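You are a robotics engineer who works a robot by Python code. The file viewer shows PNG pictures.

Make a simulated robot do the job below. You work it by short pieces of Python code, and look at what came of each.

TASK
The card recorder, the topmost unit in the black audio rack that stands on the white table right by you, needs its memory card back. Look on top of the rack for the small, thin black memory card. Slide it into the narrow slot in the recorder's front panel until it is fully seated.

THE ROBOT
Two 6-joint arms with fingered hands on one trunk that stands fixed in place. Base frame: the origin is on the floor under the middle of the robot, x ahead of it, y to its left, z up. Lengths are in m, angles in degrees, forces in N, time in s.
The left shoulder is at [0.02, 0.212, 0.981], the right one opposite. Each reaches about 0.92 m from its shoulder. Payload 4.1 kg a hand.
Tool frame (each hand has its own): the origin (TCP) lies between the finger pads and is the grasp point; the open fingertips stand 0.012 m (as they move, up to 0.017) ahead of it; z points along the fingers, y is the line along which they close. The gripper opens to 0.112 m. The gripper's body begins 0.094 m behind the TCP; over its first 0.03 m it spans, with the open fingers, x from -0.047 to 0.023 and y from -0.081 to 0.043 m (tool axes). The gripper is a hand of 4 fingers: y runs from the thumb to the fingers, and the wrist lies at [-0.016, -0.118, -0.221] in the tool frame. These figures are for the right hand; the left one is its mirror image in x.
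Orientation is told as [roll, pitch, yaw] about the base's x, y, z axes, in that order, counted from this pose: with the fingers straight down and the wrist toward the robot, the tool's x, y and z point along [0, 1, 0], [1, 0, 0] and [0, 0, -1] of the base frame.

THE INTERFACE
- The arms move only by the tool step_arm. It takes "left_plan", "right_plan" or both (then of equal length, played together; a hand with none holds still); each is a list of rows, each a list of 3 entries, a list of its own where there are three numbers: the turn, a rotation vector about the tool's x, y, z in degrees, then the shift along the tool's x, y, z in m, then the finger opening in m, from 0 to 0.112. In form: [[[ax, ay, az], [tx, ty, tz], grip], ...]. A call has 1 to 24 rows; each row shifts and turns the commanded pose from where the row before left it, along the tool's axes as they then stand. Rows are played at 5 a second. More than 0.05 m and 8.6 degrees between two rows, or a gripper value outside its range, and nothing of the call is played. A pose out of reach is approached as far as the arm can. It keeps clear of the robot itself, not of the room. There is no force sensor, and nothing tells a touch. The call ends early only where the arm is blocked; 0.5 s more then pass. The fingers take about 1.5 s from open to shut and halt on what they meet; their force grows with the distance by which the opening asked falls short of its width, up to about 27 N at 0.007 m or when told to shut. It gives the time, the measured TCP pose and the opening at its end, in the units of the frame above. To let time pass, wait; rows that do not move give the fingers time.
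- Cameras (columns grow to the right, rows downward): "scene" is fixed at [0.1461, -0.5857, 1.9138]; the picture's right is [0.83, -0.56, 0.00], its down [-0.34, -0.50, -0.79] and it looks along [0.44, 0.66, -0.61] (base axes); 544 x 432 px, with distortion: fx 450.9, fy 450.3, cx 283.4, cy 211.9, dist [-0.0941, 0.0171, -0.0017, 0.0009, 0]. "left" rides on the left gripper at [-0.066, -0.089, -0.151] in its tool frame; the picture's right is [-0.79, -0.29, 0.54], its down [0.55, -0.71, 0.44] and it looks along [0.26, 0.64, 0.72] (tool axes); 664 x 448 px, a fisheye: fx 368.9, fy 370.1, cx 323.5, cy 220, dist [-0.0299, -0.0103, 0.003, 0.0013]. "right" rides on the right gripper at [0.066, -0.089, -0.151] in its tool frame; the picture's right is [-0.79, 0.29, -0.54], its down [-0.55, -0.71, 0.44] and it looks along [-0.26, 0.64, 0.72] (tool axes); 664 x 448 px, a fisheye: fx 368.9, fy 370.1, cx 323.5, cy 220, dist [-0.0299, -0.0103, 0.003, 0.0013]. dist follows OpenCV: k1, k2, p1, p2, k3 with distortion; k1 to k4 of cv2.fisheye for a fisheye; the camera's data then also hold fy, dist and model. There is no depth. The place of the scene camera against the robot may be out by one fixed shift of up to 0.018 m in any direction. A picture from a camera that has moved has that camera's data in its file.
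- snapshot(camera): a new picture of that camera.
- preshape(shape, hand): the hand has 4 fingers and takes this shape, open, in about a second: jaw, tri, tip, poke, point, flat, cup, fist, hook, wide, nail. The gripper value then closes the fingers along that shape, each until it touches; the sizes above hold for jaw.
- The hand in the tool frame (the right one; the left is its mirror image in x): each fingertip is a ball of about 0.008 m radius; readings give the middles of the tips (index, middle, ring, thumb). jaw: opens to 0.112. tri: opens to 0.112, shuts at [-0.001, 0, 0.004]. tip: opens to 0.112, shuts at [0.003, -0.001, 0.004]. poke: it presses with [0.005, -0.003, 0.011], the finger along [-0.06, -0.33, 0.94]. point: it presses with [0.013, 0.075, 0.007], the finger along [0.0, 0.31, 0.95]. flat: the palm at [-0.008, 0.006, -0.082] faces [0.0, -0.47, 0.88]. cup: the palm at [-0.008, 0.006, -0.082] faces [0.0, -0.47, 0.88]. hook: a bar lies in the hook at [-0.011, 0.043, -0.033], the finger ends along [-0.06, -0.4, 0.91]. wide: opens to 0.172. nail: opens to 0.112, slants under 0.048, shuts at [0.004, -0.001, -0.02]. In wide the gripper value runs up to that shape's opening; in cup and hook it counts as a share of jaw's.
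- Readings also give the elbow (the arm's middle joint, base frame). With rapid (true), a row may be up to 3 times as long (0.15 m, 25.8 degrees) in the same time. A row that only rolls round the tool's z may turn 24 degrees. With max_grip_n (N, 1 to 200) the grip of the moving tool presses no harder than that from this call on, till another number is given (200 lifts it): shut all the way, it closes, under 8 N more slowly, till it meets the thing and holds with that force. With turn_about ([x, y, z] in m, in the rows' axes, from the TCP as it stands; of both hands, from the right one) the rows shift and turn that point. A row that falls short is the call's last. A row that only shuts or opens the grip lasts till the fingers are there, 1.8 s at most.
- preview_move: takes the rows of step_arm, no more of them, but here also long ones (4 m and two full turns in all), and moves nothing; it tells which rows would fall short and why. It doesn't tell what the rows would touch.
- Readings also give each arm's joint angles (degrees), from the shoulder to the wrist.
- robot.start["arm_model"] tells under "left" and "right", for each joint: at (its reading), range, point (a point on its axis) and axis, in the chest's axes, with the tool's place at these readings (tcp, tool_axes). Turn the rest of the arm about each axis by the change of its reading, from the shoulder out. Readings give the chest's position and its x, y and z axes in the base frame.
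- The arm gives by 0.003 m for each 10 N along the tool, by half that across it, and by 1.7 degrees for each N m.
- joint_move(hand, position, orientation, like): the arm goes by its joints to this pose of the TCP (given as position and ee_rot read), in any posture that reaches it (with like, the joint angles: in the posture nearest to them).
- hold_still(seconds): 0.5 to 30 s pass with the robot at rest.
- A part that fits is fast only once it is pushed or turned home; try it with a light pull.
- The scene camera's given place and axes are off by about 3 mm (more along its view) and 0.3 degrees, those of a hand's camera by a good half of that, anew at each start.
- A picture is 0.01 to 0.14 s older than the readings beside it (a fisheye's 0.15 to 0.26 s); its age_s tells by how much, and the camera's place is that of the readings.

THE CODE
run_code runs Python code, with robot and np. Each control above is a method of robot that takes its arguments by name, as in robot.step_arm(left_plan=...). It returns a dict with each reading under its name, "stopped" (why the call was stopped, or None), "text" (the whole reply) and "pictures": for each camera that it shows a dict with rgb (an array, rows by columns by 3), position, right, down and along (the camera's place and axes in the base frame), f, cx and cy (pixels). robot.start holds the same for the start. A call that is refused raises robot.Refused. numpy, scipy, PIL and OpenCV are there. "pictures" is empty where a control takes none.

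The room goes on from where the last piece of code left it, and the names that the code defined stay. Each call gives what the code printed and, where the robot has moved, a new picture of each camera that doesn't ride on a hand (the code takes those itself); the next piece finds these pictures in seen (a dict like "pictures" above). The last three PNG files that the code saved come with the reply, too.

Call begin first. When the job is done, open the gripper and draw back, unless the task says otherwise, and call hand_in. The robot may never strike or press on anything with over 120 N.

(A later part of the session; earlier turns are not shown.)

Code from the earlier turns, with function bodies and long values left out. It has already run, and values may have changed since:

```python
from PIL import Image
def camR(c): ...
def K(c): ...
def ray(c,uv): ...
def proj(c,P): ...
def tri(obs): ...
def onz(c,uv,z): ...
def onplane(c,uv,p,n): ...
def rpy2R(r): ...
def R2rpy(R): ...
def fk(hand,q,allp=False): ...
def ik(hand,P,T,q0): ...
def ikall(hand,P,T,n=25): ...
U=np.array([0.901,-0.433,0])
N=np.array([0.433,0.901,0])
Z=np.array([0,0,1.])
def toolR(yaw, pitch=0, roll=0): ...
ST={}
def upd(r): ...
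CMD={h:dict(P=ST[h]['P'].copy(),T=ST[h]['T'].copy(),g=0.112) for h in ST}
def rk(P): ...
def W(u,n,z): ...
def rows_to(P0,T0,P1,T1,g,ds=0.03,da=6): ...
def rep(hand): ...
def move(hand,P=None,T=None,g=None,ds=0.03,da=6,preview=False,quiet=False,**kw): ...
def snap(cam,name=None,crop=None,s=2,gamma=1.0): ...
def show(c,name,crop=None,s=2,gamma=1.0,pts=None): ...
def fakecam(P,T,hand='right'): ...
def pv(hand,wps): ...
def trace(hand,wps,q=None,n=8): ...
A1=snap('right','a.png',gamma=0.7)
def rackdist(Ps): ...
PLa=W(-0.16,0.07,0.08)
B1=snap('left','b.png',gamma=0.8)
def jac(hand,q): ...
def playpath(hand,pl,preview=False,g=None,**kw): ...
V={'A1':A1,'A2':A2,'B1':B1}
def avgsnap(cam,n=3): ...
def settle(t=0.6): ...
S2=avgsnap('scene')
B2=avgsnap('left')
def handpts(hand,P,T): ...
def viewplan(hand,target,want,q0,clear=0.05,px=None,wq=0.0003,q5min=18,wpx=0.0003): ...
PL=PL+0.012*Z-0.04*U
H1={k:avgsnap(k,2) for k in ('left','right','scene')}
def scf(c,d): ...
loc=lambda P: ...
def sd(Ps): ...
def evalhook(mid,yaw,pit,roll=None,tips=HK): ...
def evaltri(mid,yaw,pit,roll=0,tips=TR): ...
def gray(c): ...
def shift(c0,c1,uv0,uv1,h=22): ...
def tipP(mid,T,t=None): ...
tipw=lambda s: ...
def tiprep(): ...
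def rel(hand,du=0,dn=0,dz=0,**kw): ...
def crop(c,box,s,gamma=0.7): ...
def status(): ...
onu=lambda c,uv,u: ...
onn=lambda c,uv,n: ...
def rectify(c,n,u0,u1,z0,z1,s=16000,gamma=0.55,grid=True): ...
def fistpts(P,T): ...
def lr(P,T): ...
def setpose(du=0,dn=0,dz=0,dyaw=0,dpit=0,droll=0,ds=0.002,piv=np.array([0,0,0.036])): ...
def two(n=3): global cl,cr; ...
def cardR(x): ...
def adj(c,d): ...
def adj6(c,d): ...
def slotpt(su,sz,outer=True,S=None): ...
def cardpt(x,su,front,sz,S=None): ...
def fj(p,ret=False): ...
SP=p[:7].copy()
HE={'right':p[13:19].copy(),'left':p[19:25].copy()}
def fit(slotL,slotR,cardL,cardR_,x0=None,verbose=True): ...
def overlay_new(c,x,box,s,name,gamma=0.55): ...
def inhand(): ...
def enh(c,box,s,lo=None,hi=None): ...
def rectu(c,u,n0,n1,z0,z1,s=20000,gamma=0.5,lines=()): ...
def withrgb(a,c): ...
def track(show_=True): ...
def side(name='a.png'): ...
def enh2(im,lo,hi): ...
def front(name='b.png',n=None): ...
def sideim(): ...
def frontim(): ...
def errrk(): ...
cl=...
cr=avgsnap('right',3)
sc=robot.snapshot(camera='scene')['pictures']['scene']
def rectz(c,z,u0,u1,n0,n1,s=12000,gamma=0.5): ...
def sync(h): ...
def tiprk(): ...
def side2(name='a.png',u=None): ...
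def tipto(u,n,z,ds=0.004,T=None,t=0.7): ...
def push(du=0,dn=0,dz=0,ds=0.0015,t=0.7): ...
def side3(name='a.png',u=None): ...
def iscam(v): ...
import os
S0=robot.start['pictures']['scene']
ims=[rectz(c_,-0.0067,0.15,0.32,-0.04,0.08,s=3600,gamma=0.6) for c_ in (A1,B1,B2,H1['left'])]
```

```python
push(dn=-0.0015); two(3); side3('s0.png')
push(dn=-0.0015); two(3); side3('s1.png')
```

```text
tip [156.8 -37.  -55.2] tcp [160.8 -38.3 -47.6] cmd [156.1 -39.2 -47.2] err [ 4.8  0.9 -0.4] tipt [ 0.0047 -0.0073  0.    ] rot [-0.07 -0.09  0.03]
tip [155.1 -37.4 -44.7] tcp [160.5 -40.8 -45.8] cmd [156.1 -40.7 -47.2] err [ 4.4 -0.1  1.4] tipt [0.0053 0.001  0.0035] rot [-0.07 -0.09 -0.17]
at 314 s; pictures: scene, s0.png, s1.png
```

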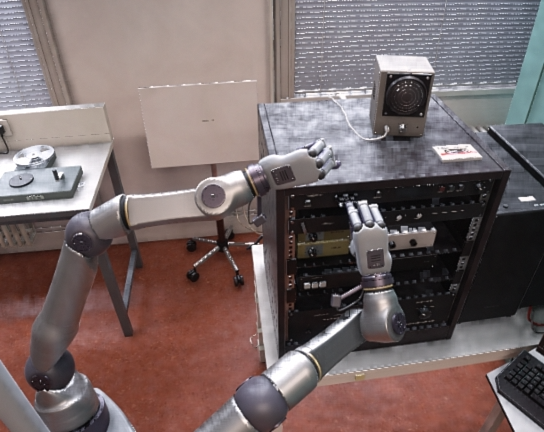

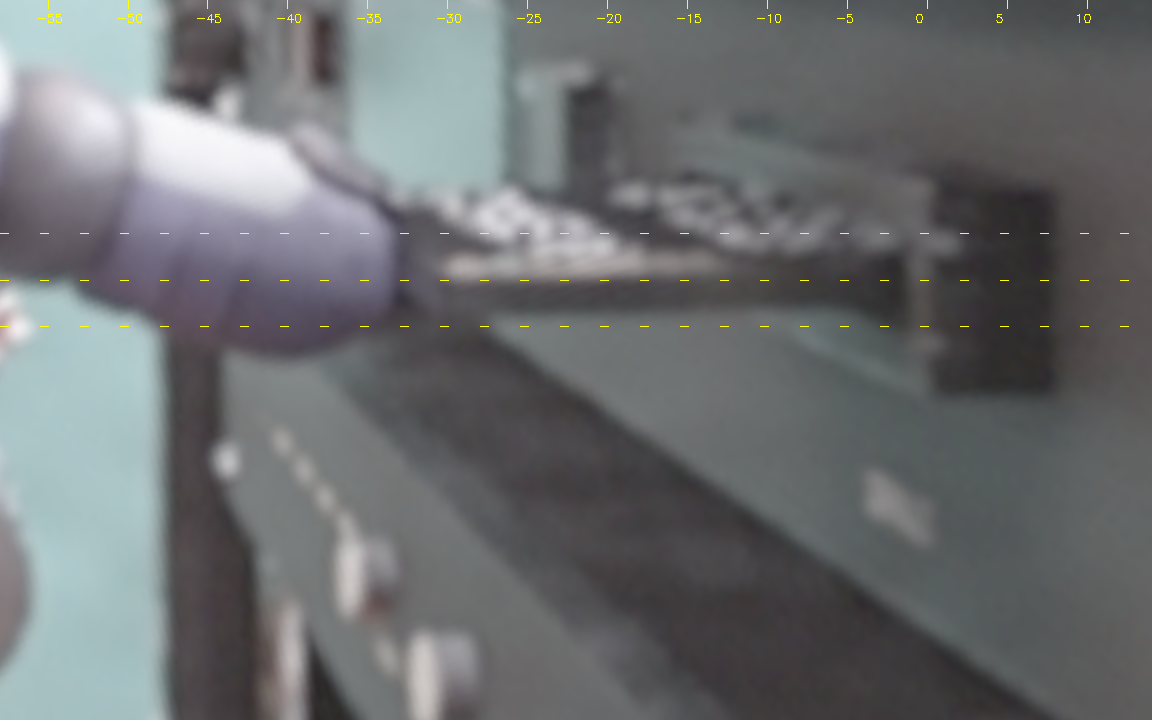

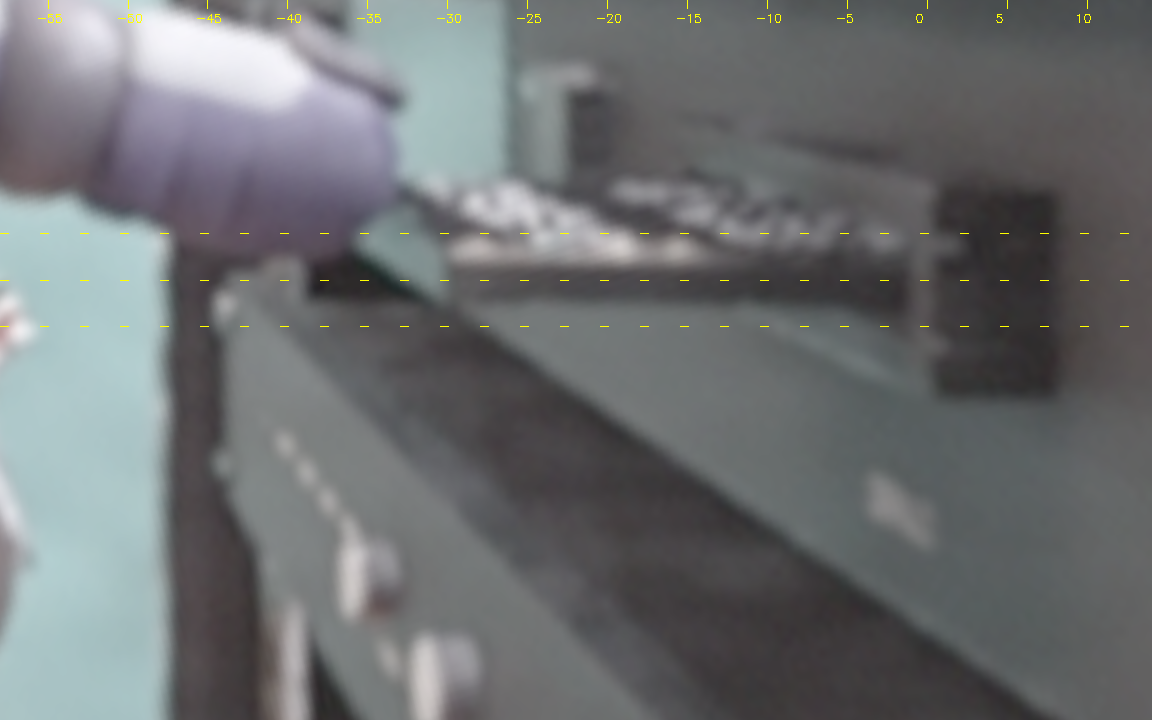

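```python
push(dn=-0.025,ds=0.005); two(4); side3('s0.png')
ims=[]
for k in ('A7','A4','A5','A8'):
    c_=adj6(V[k],HE['right']); im=rectify(c_,SP[1],0.122,0.190,-0.063,-0.042,s=16000,gamma=0.45)
    ims.append(im)
Image.fromarray(np.vstack(ims)).save('a.png')
c_=adj6(V['A7'],HE['right']); im=rectify(c_,SP[1],0.122,0.190,-0.063,-0.042,s=16000,gamma=1.0,grid=False).astype(float)
g_=im.mean(2); lo,hi=np.percentile(g_,2),np.percentile(g_,60); print(lo,hi)
Image.fromarray((np.clip((g_-lo)/(hi-lo),0,1)**0.7*255).astype(np.uint8)).save('b.png')
```

```text
tip [154.1 -63.6 -47.6] tcp [160.3 -66.1 -47.4] cmd [156.1 -65.7 -47.2] err [ 4.3 -0.4 -0.2] tipt [ 0.0063 -0.0001  0.0024] rot [-0.07 -0.09 -0.17]
6.666666666666667 26.0
at 316 s; pictures: scene, s0.png, a.png, b.png
```

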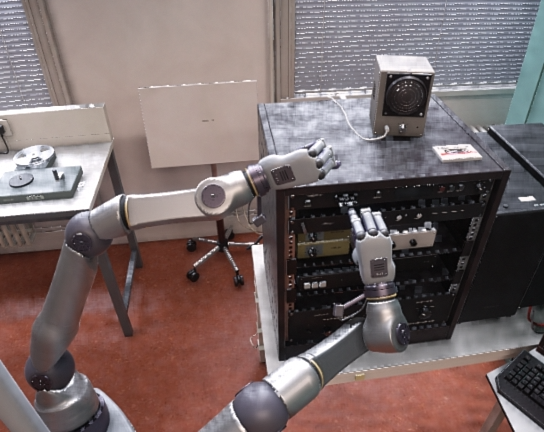

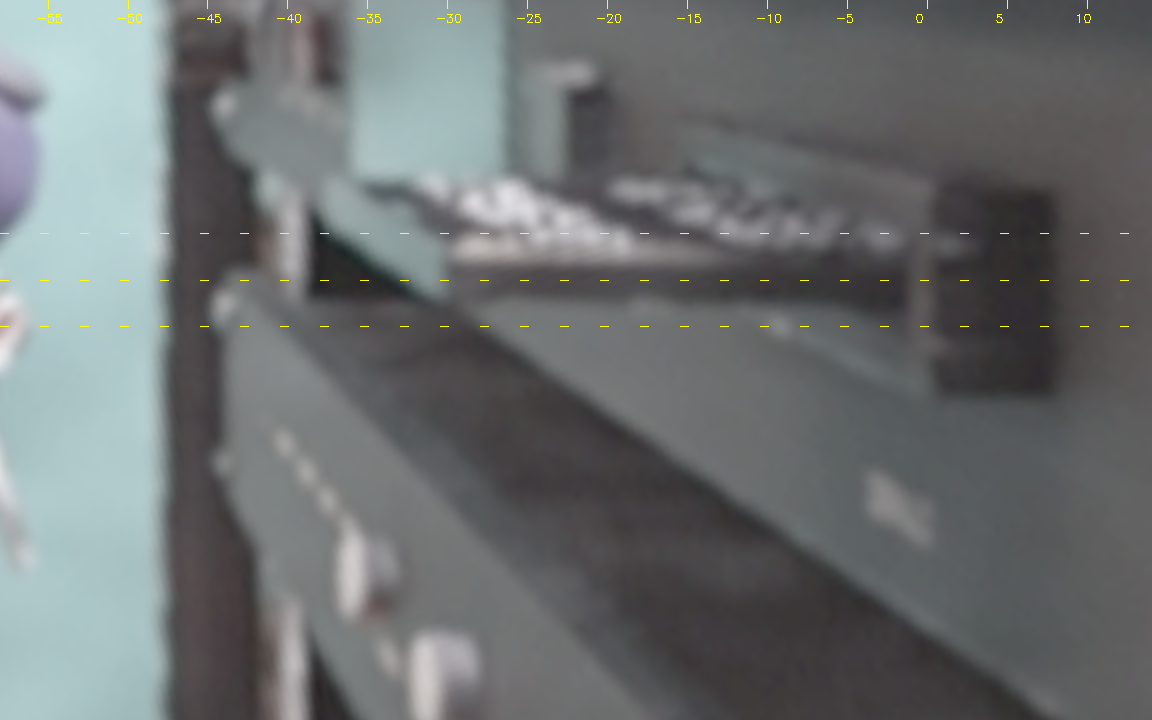

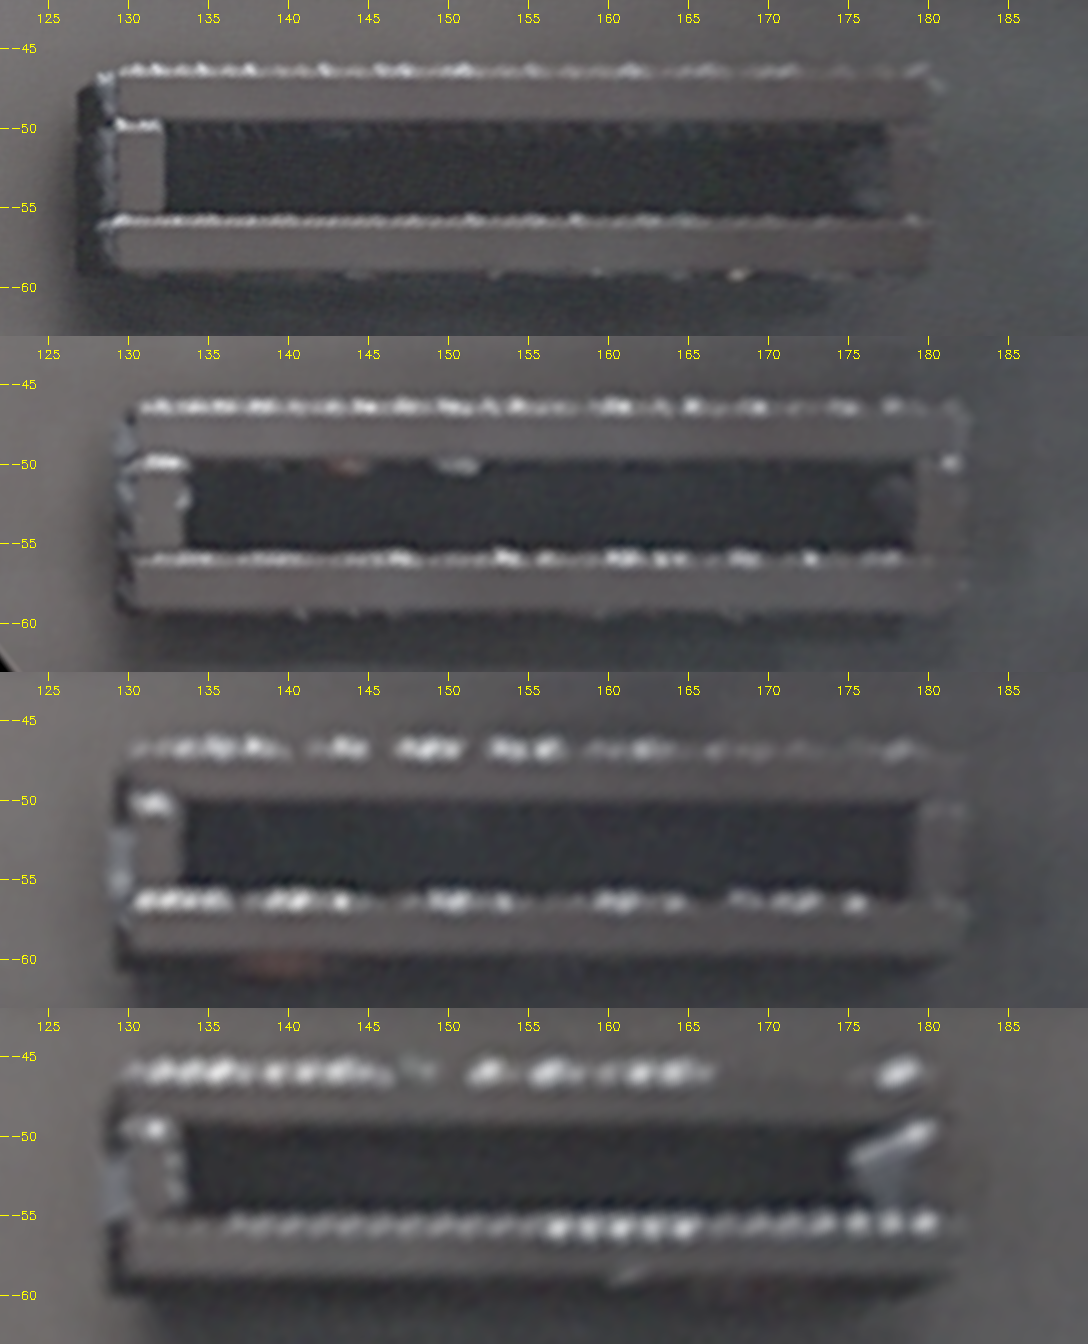

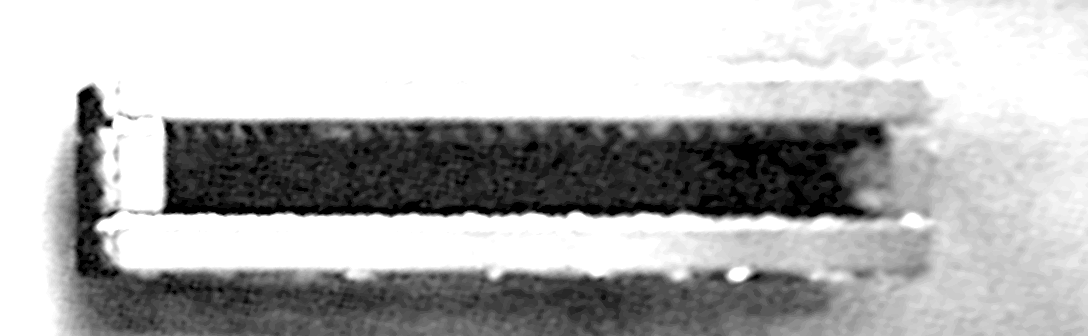

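```python
two(6)
ims=[]
for c_ in (V['A2'],V['A4'],V['A7'],V['A8'],cr):
    c_=adj6(c_,HE['right']); ims.append(rectify(c_,0.005,0.205,0.345,-0.070,-0.036,s=8000,gamma=0.55))
Image.fromarray(np.vstack(ims)).save('a.png')
show(cr,'r.png',None,2,0.6)
```

```text
at 316 s; pictures: a.png, r.png
```

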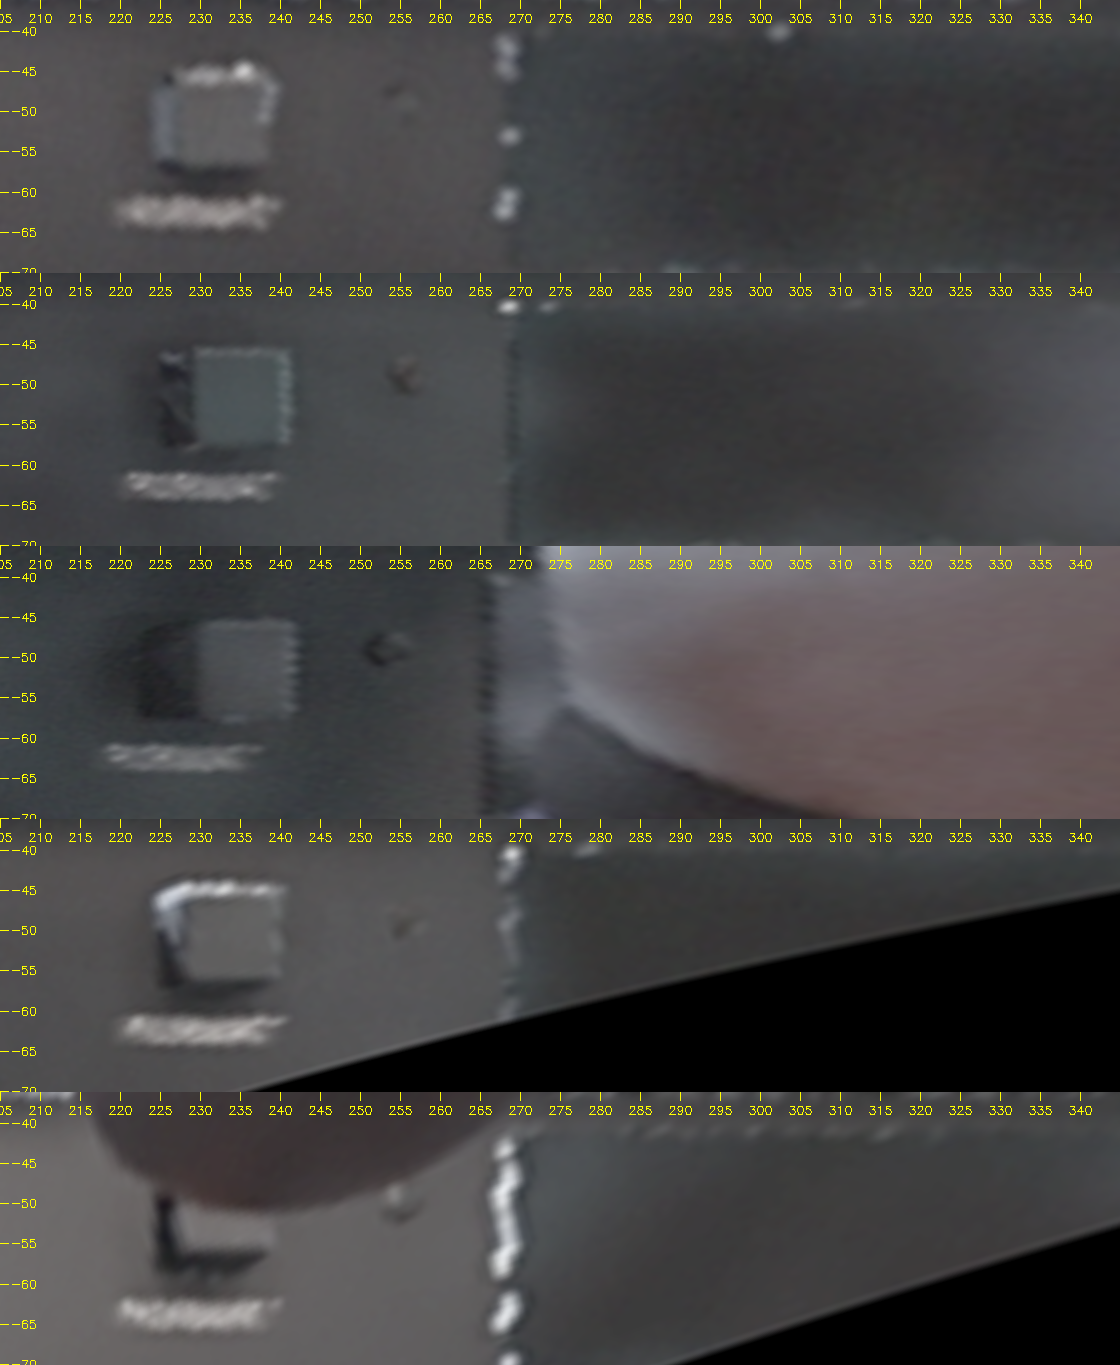

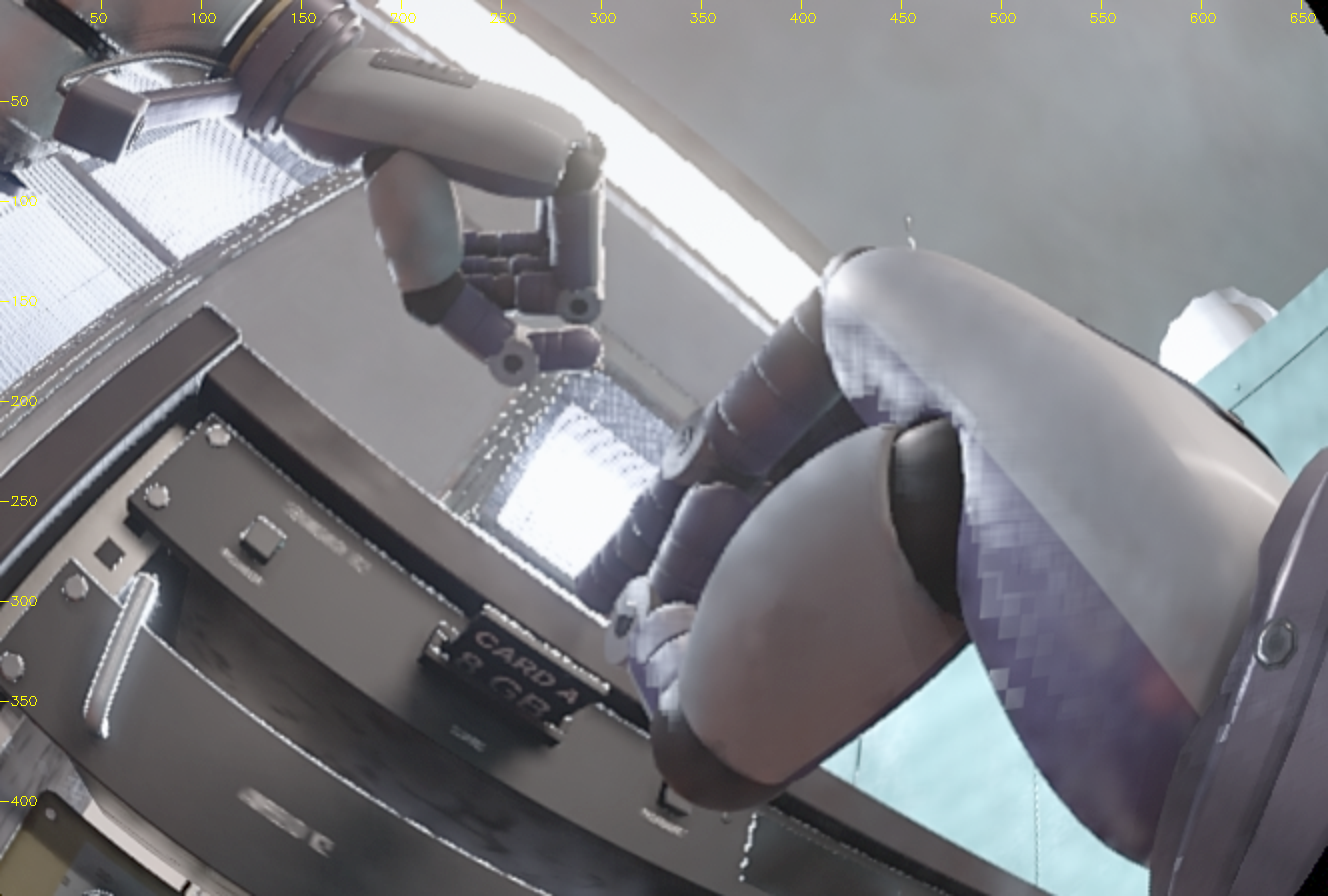

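```python
two(6); side('s0.png')
sync('right')
rel('right',dn=-0.10,du=0.02,ds=0.015); settle(0.5); rep('right')
settle(15)
two(6); side('s1.png')
b=adj6(cr,HE['right'])
Image.fromarray(rectify(b,-0.002,0.04,0.42,-0.085,-0.020,s=3400,grid=False)).save('b.png')
```

```text
right P [ 0.6677 -0.1511  1.3251] rk [ 0.1801 -0.1631 -0.0469] err mm [1.1 2.8 0.5] rot err [0. 0. 0.] g 0.0 q [  2.4  45.9   0.   63.5 -59.3 -87.4  50.9]
at 334 s; pictures: scene, s0.png, s1.png, b.png
```

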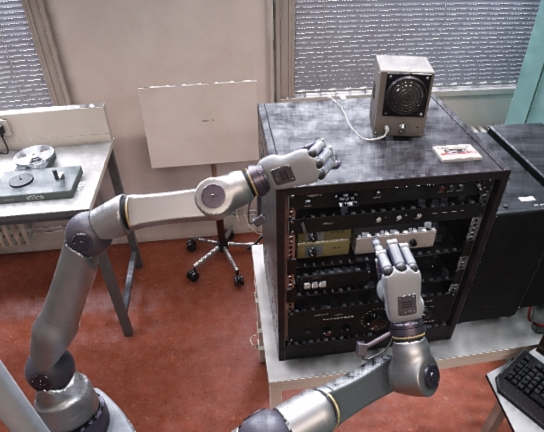

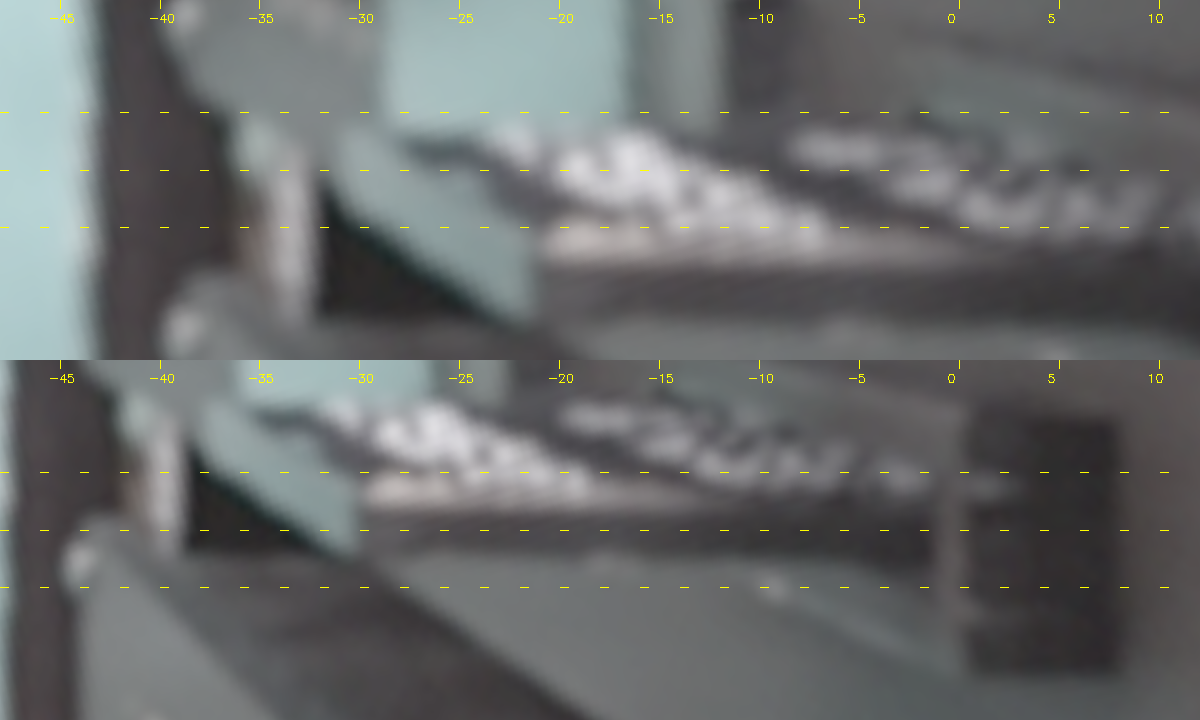

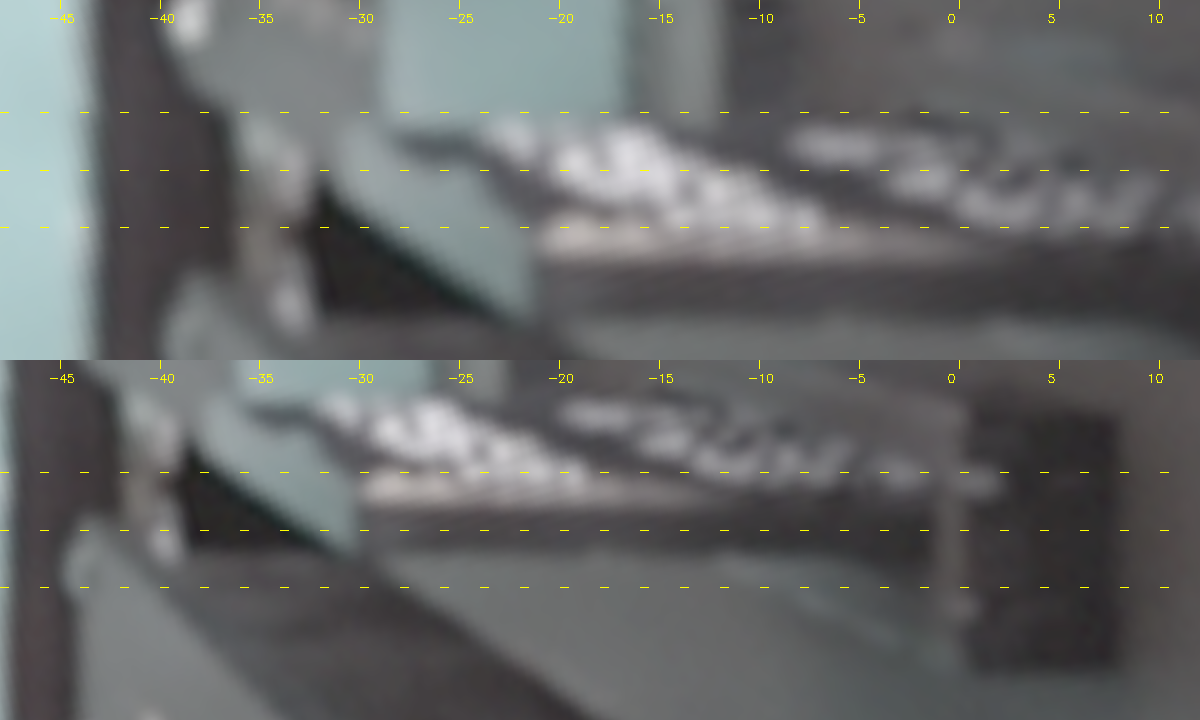

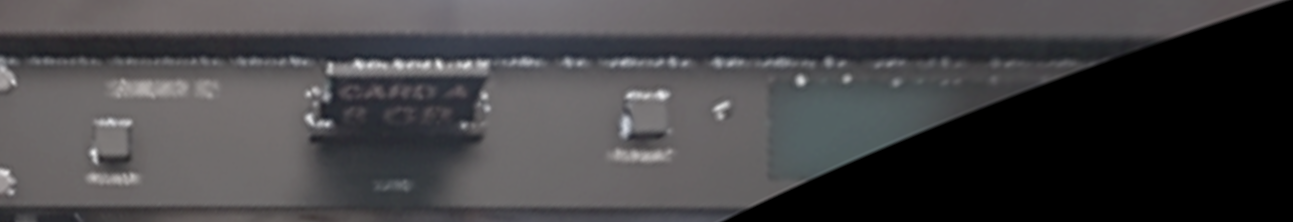

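```python
sync('right')
T=toolR(52,5,-5); P=W(0.215,-0.165,-0.035)
r=pv('right',[(P,T)])
move('right',P,T,ds=0.015,da=3); 
r=upd(robot.preshape(shape='jaw',hand='right')); CMD['right']['g']=0.112
settle(1.0); rep('right')
two(6)
b=adj6(cr,HE['right'])
Image.fromarray(rectify(b,0.003,0.04,0.46,-0.085,-0.020,s=3200,grid=False)).save('b.png')
show(cr,'r.png',None,2,0.6)
```

```text
1 every row is in reach
right fingertips at the last pose, as now bent (base frame): [[0.693, -0.164, 1.336], [0.684, -0.206, 1.326], [0.69, -0.224, 1.323], [0.663, -0.202, 1.337]]
right P [ 0.6967 -0.1711  1.3379] rk [ 0.2149 -0.1686 -0.0341] err mm [-1.6 -3.3  0.9] rot err [-0.06  0.2  -0.23] g 0.0 q [  3.7  39.    0.   63.4 -68.6 -68.6  52.8]
right P [ 0.6967 -0.1711  1.3377] rk [ 0.2149 -0.1686 -0.0343] err mm [-1.6 -3.3  0.7] rot err [-0.06  0.2  -0.23] g 0.1116 q [  3.7  39.    0.   63.5 -68.5 -68.6  52.6]
at 337 s; pictures: scene, b.png, r.png
```

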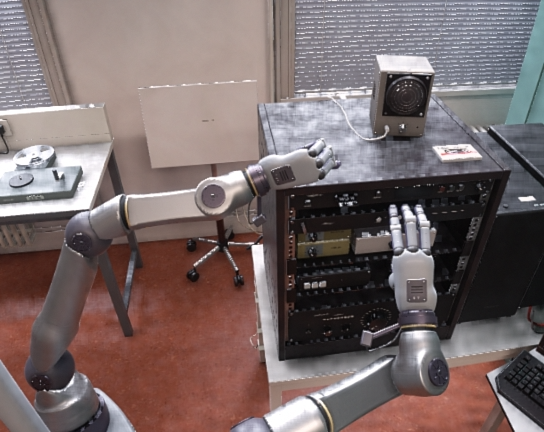

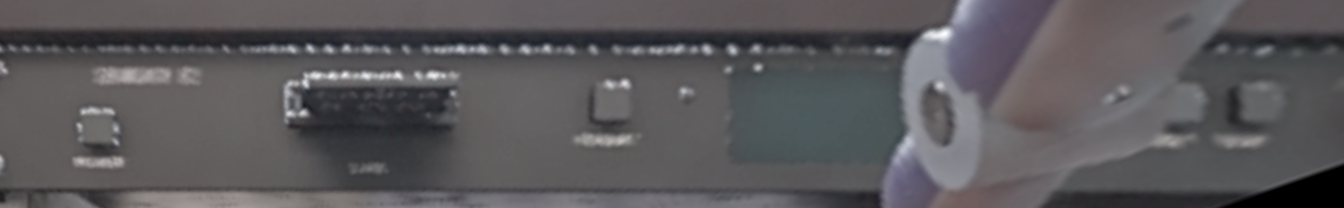

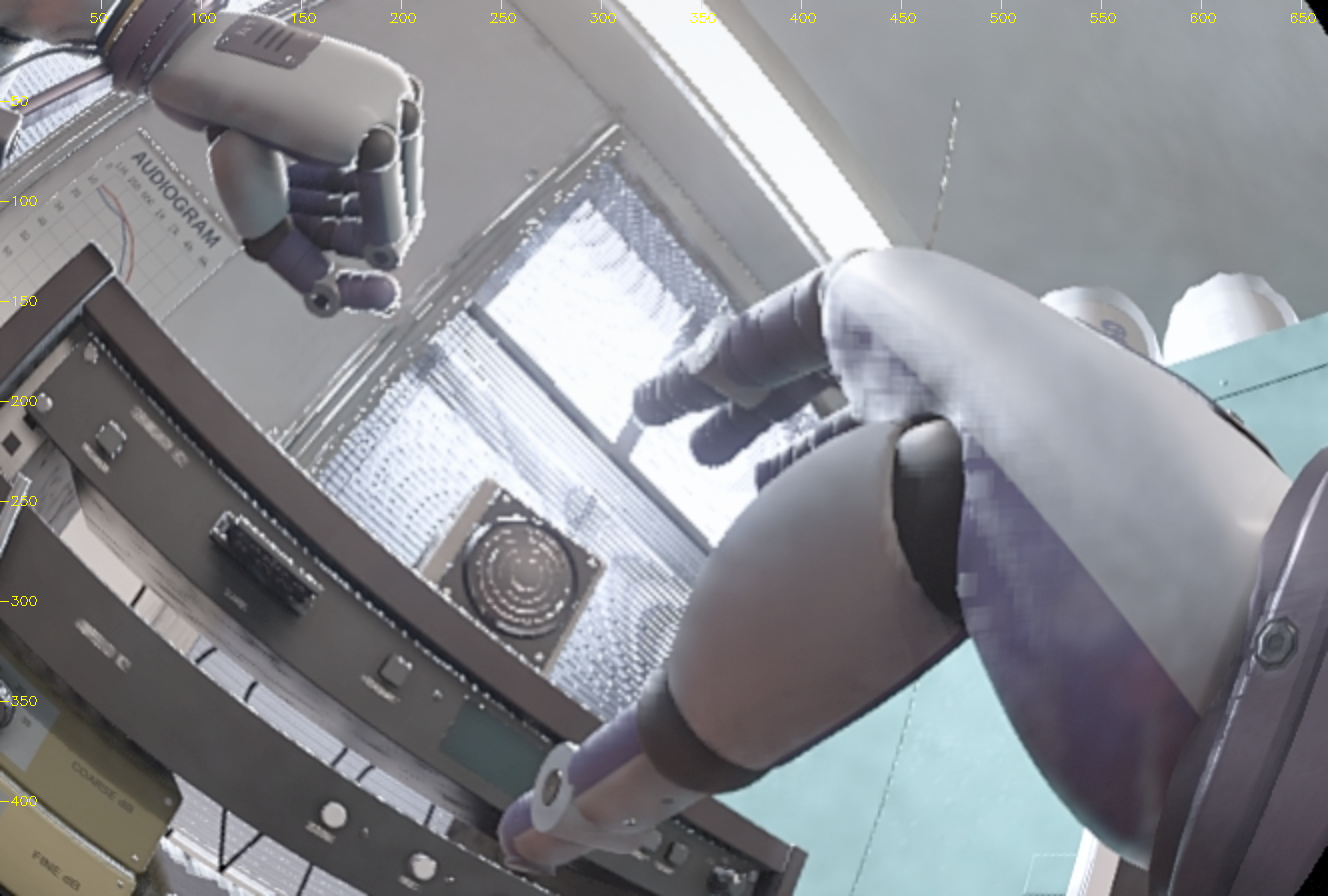

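```python
now=avgsnap('scene',6)
ims=[]
for c_ in (S0,now):
    ims.append(np.array(Image.fromarray((255*(c_['rgb']/255.)**0.55).astype(np.uint8)).crop((285,170,505,235)).resize((1320,390),Image.BICUBIC)))
    print(c_['rgb'][190:196,399:418].reshape(-1,3).mean(0), c_['rgb'][190:200,386:393].reshape(-1,3).mean(0))
Image.fromarray(np.vstack(ims)).save('a.png')
two(4); show(cl,'l.png',(480,110,640,270),6,0.6)
```

```text
[26.9825 26.8333 28.8421] [25.5143 21.9429 22.1571]
[25.4561 25.6404 27.8947] [24.4143 20.9143 21.4143]
at 337 s; pictures: a.png, l.png
```

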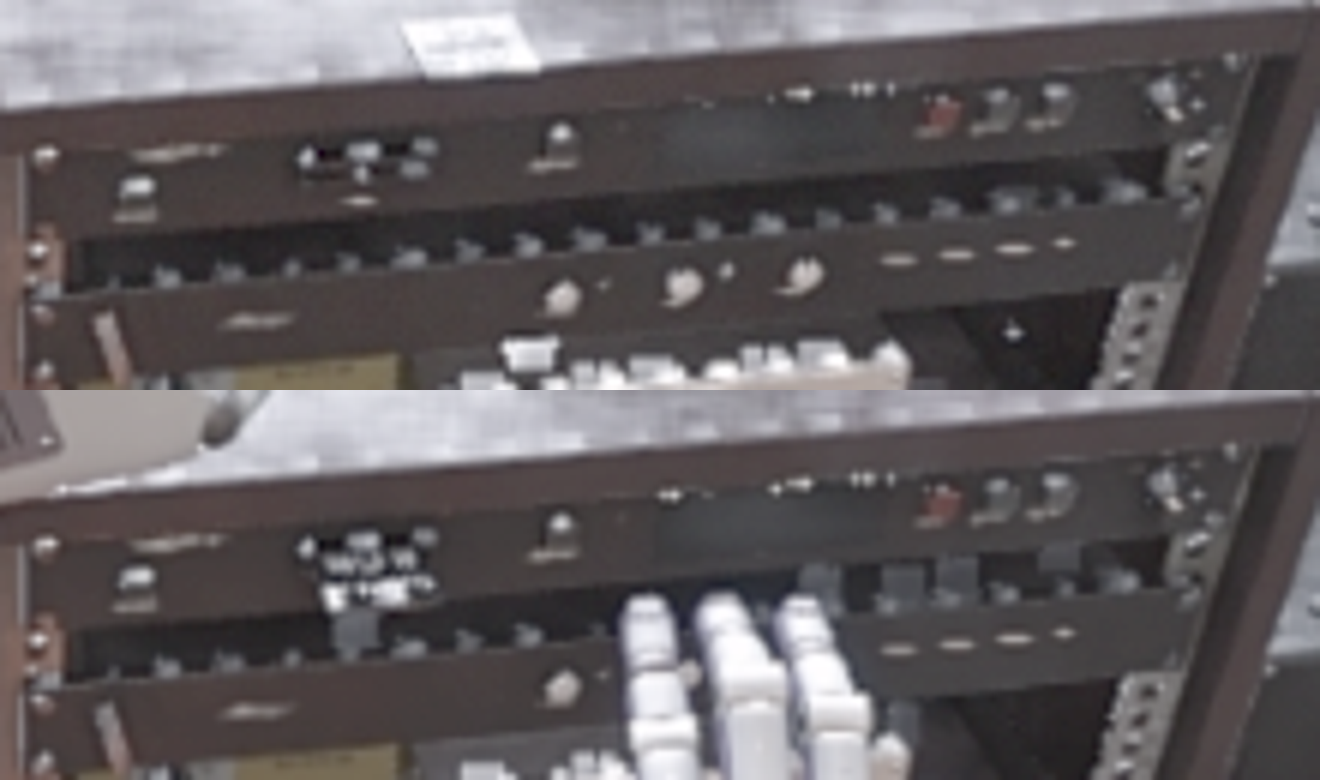

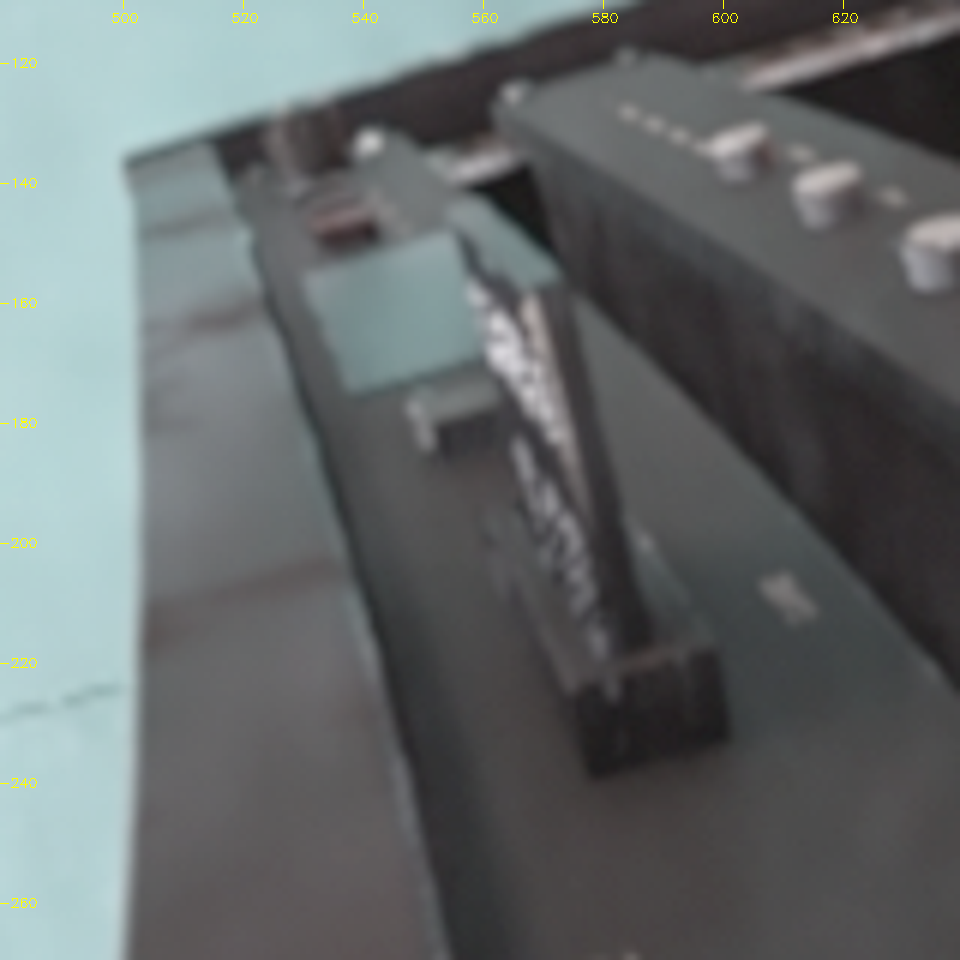

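```python
sync('left'); T=CMD['left']['T']; P0=CMD['left']['P']; print(rk(P0), rk(PL), rk(PLa))
P1=P0+0.035*Z-0.03*U-0.01*N; P2=P1-0.17*U-0.04*N
r=pv('left',[(P1,T),(P2,T)])
q=ST['left']['q']
for P in (P1,(P1+P2)/2,P2):
    q,e=ik('left',P,T,q); print(np.round(q),round(e,4))
```

```text
[ 0.1127 -0.0025  0.0746] [0.0843 0.0531 0.0637] [-0.1599  0.07    0.08  ]
2 every row is in reach
left fingertips at the last pose, as now bent (base frame): [[0.425, 0.066, 1.465], [0.419, 0.073, 1.478], [0.408, 0.08, 1.491], [0.463, 0.031, 1.466]]
[ -32.   26.    0.   68. -142.   18.   49.] 0.0
[ -36.   12.    0.   88. -142.   25.   50.] 0.0
[ -43.    0.    0.  102. -135.   32.   43.] 0.0
at 337 s; pictures: scene
```

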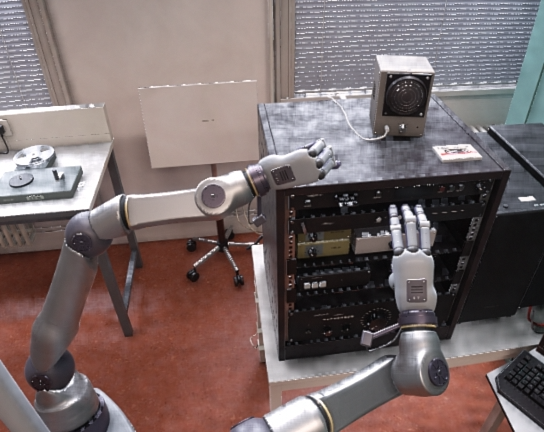

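```python
move('left',P1,T,ds=0.012); move('left',P2,T,ds=0.02); settle(0.5)
r=upd(robot.preshape(shape='jaw',hand='left')); CMD['left']['g']=0.112
sync('right'); rel('right',dn=-0.04,ds=0.015); settle(2.0); rep('right'); rep('left')
two(6); now=avgsnap('scene',4)
Image.fromarray(np.hstack([S0['rgb'],now['rgb']])).resize((1632,648),Image.BICUBIC).save('a.png')
p=proj(cl,W(0.1557,-0.012,-0.0525)); print(p)
show(cl,'l.png',(max(0,p[0]-70),max(0,p[1]-60),min(664,p[0]+70),min(448,p[1]+60)),7,0.55)
p=proj(cr,W(0.1557,-0.012,-0.0525)); print(p)
show(cr,'r.png',(p[0]-80,p[1]-70,p[0]+80,p[1]+70),6,0.55)
```

```text
left P [0.6454 0.0265 1.4796] rk [ 0.0831 -0.0127  0.1076] err mm [ 0.3 -0.4 -2. ] rot err [ 0.07  0.12 -0.14] g 0.0 q [ -31.8   25.7    0.    68.1 -142.2   17.8   49.1]
left P [0.4757 0.0657 1.4798] rk [-0.0868 -0.0509  0.1078] err mm [ 1.   1.2 -1.8] rot err [ 0.07  0.12 -0.14] g 0.0 q [ -43.1    0.5    0.   102.1 -135.2   31.9   43. ]
right P [ 0.6794 -0.2075  1.3366] rk [ 0.2151 -0.2089 -0.0354] err mm [ 0.  -0.4 -1.1] rot err [ 0.1 -0.  -0.1] g 0.1116 q [  7.4  36.4   0.   66.  -69.8 -72.   54.1]
left P [0.4759 0.0657 1.48  ] rk [-0.0866 -0.0508  0.108 ] err mm [ 1.2  1.2 -1.6] rot err [-0.12  0.06 -0.04] g 0.1047 q [ -43.1    0.5    0.   102.1 -135.1   31.9   43. ]
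[579.3662 180.3354]
[124.8248 284.1318]
at 350 s; pictures: scene, a.png, l.png, r.png
```

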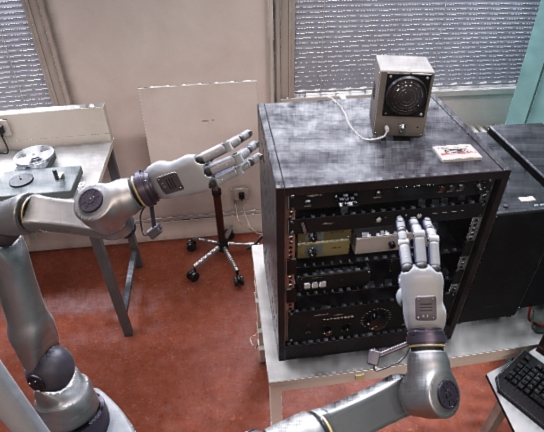

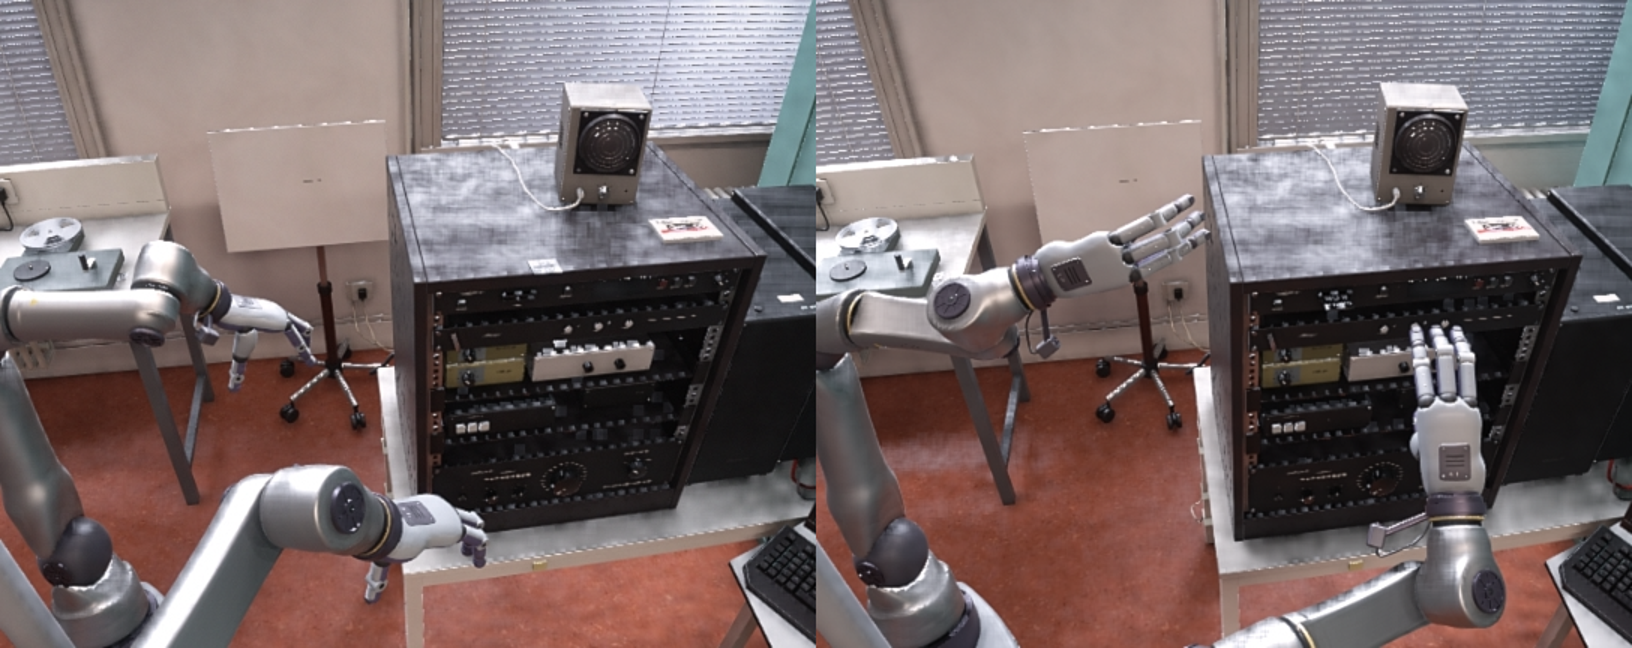

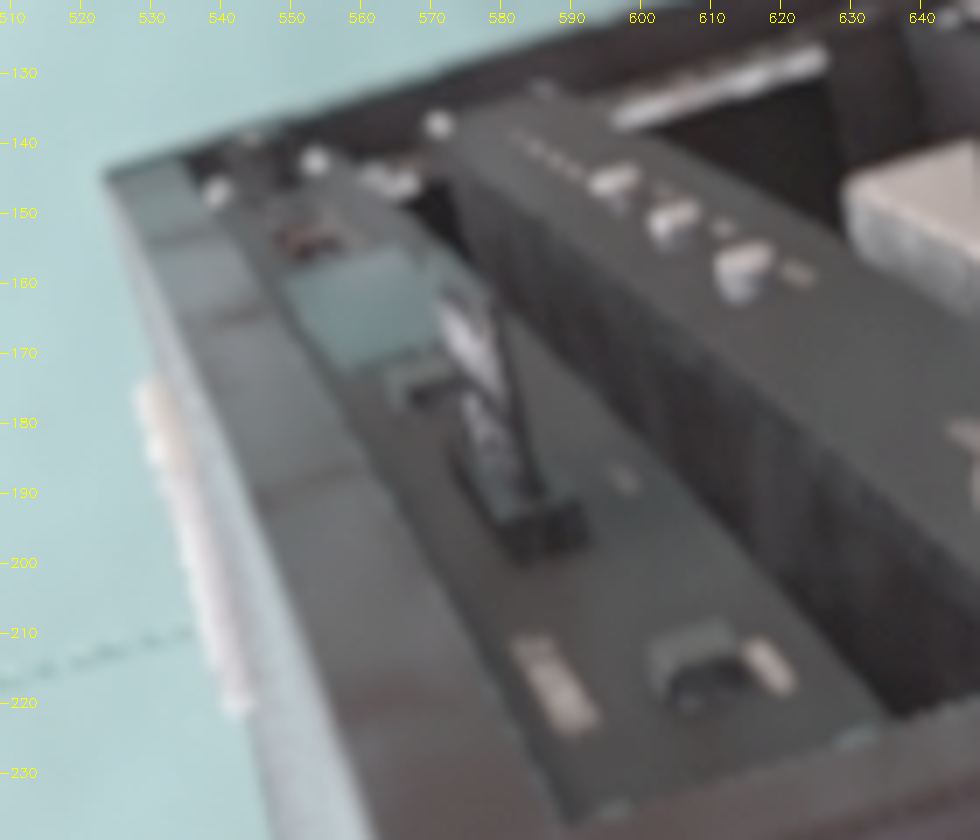

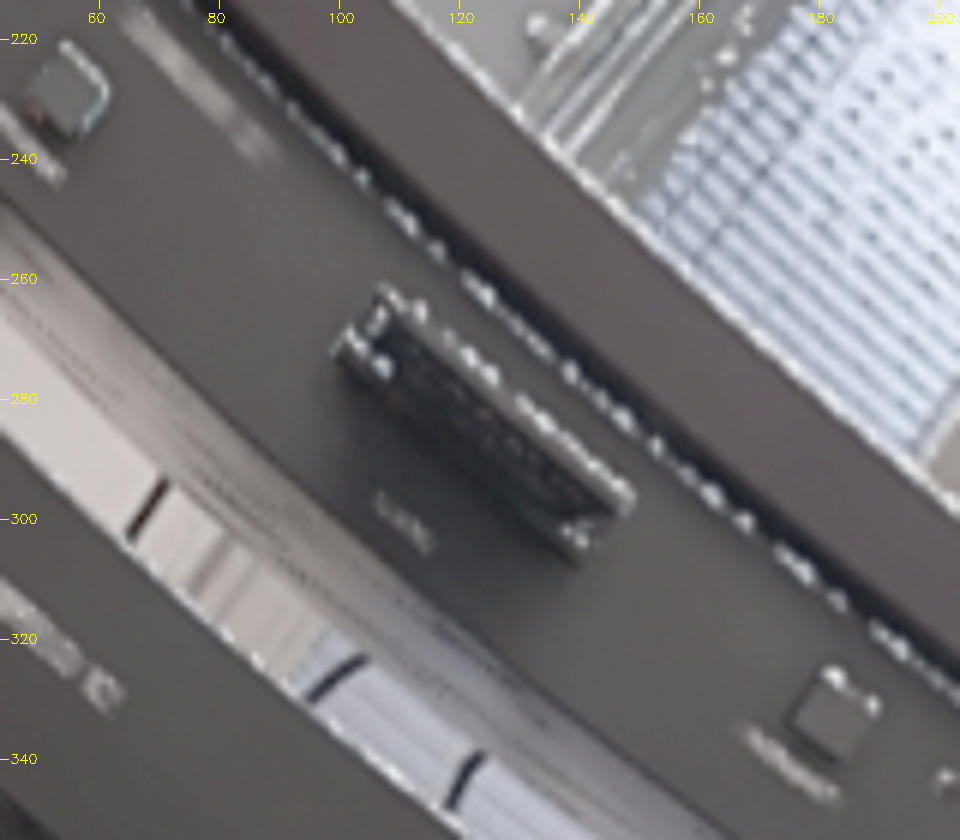

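Request:
hand_in()

```text
Handed in.
```

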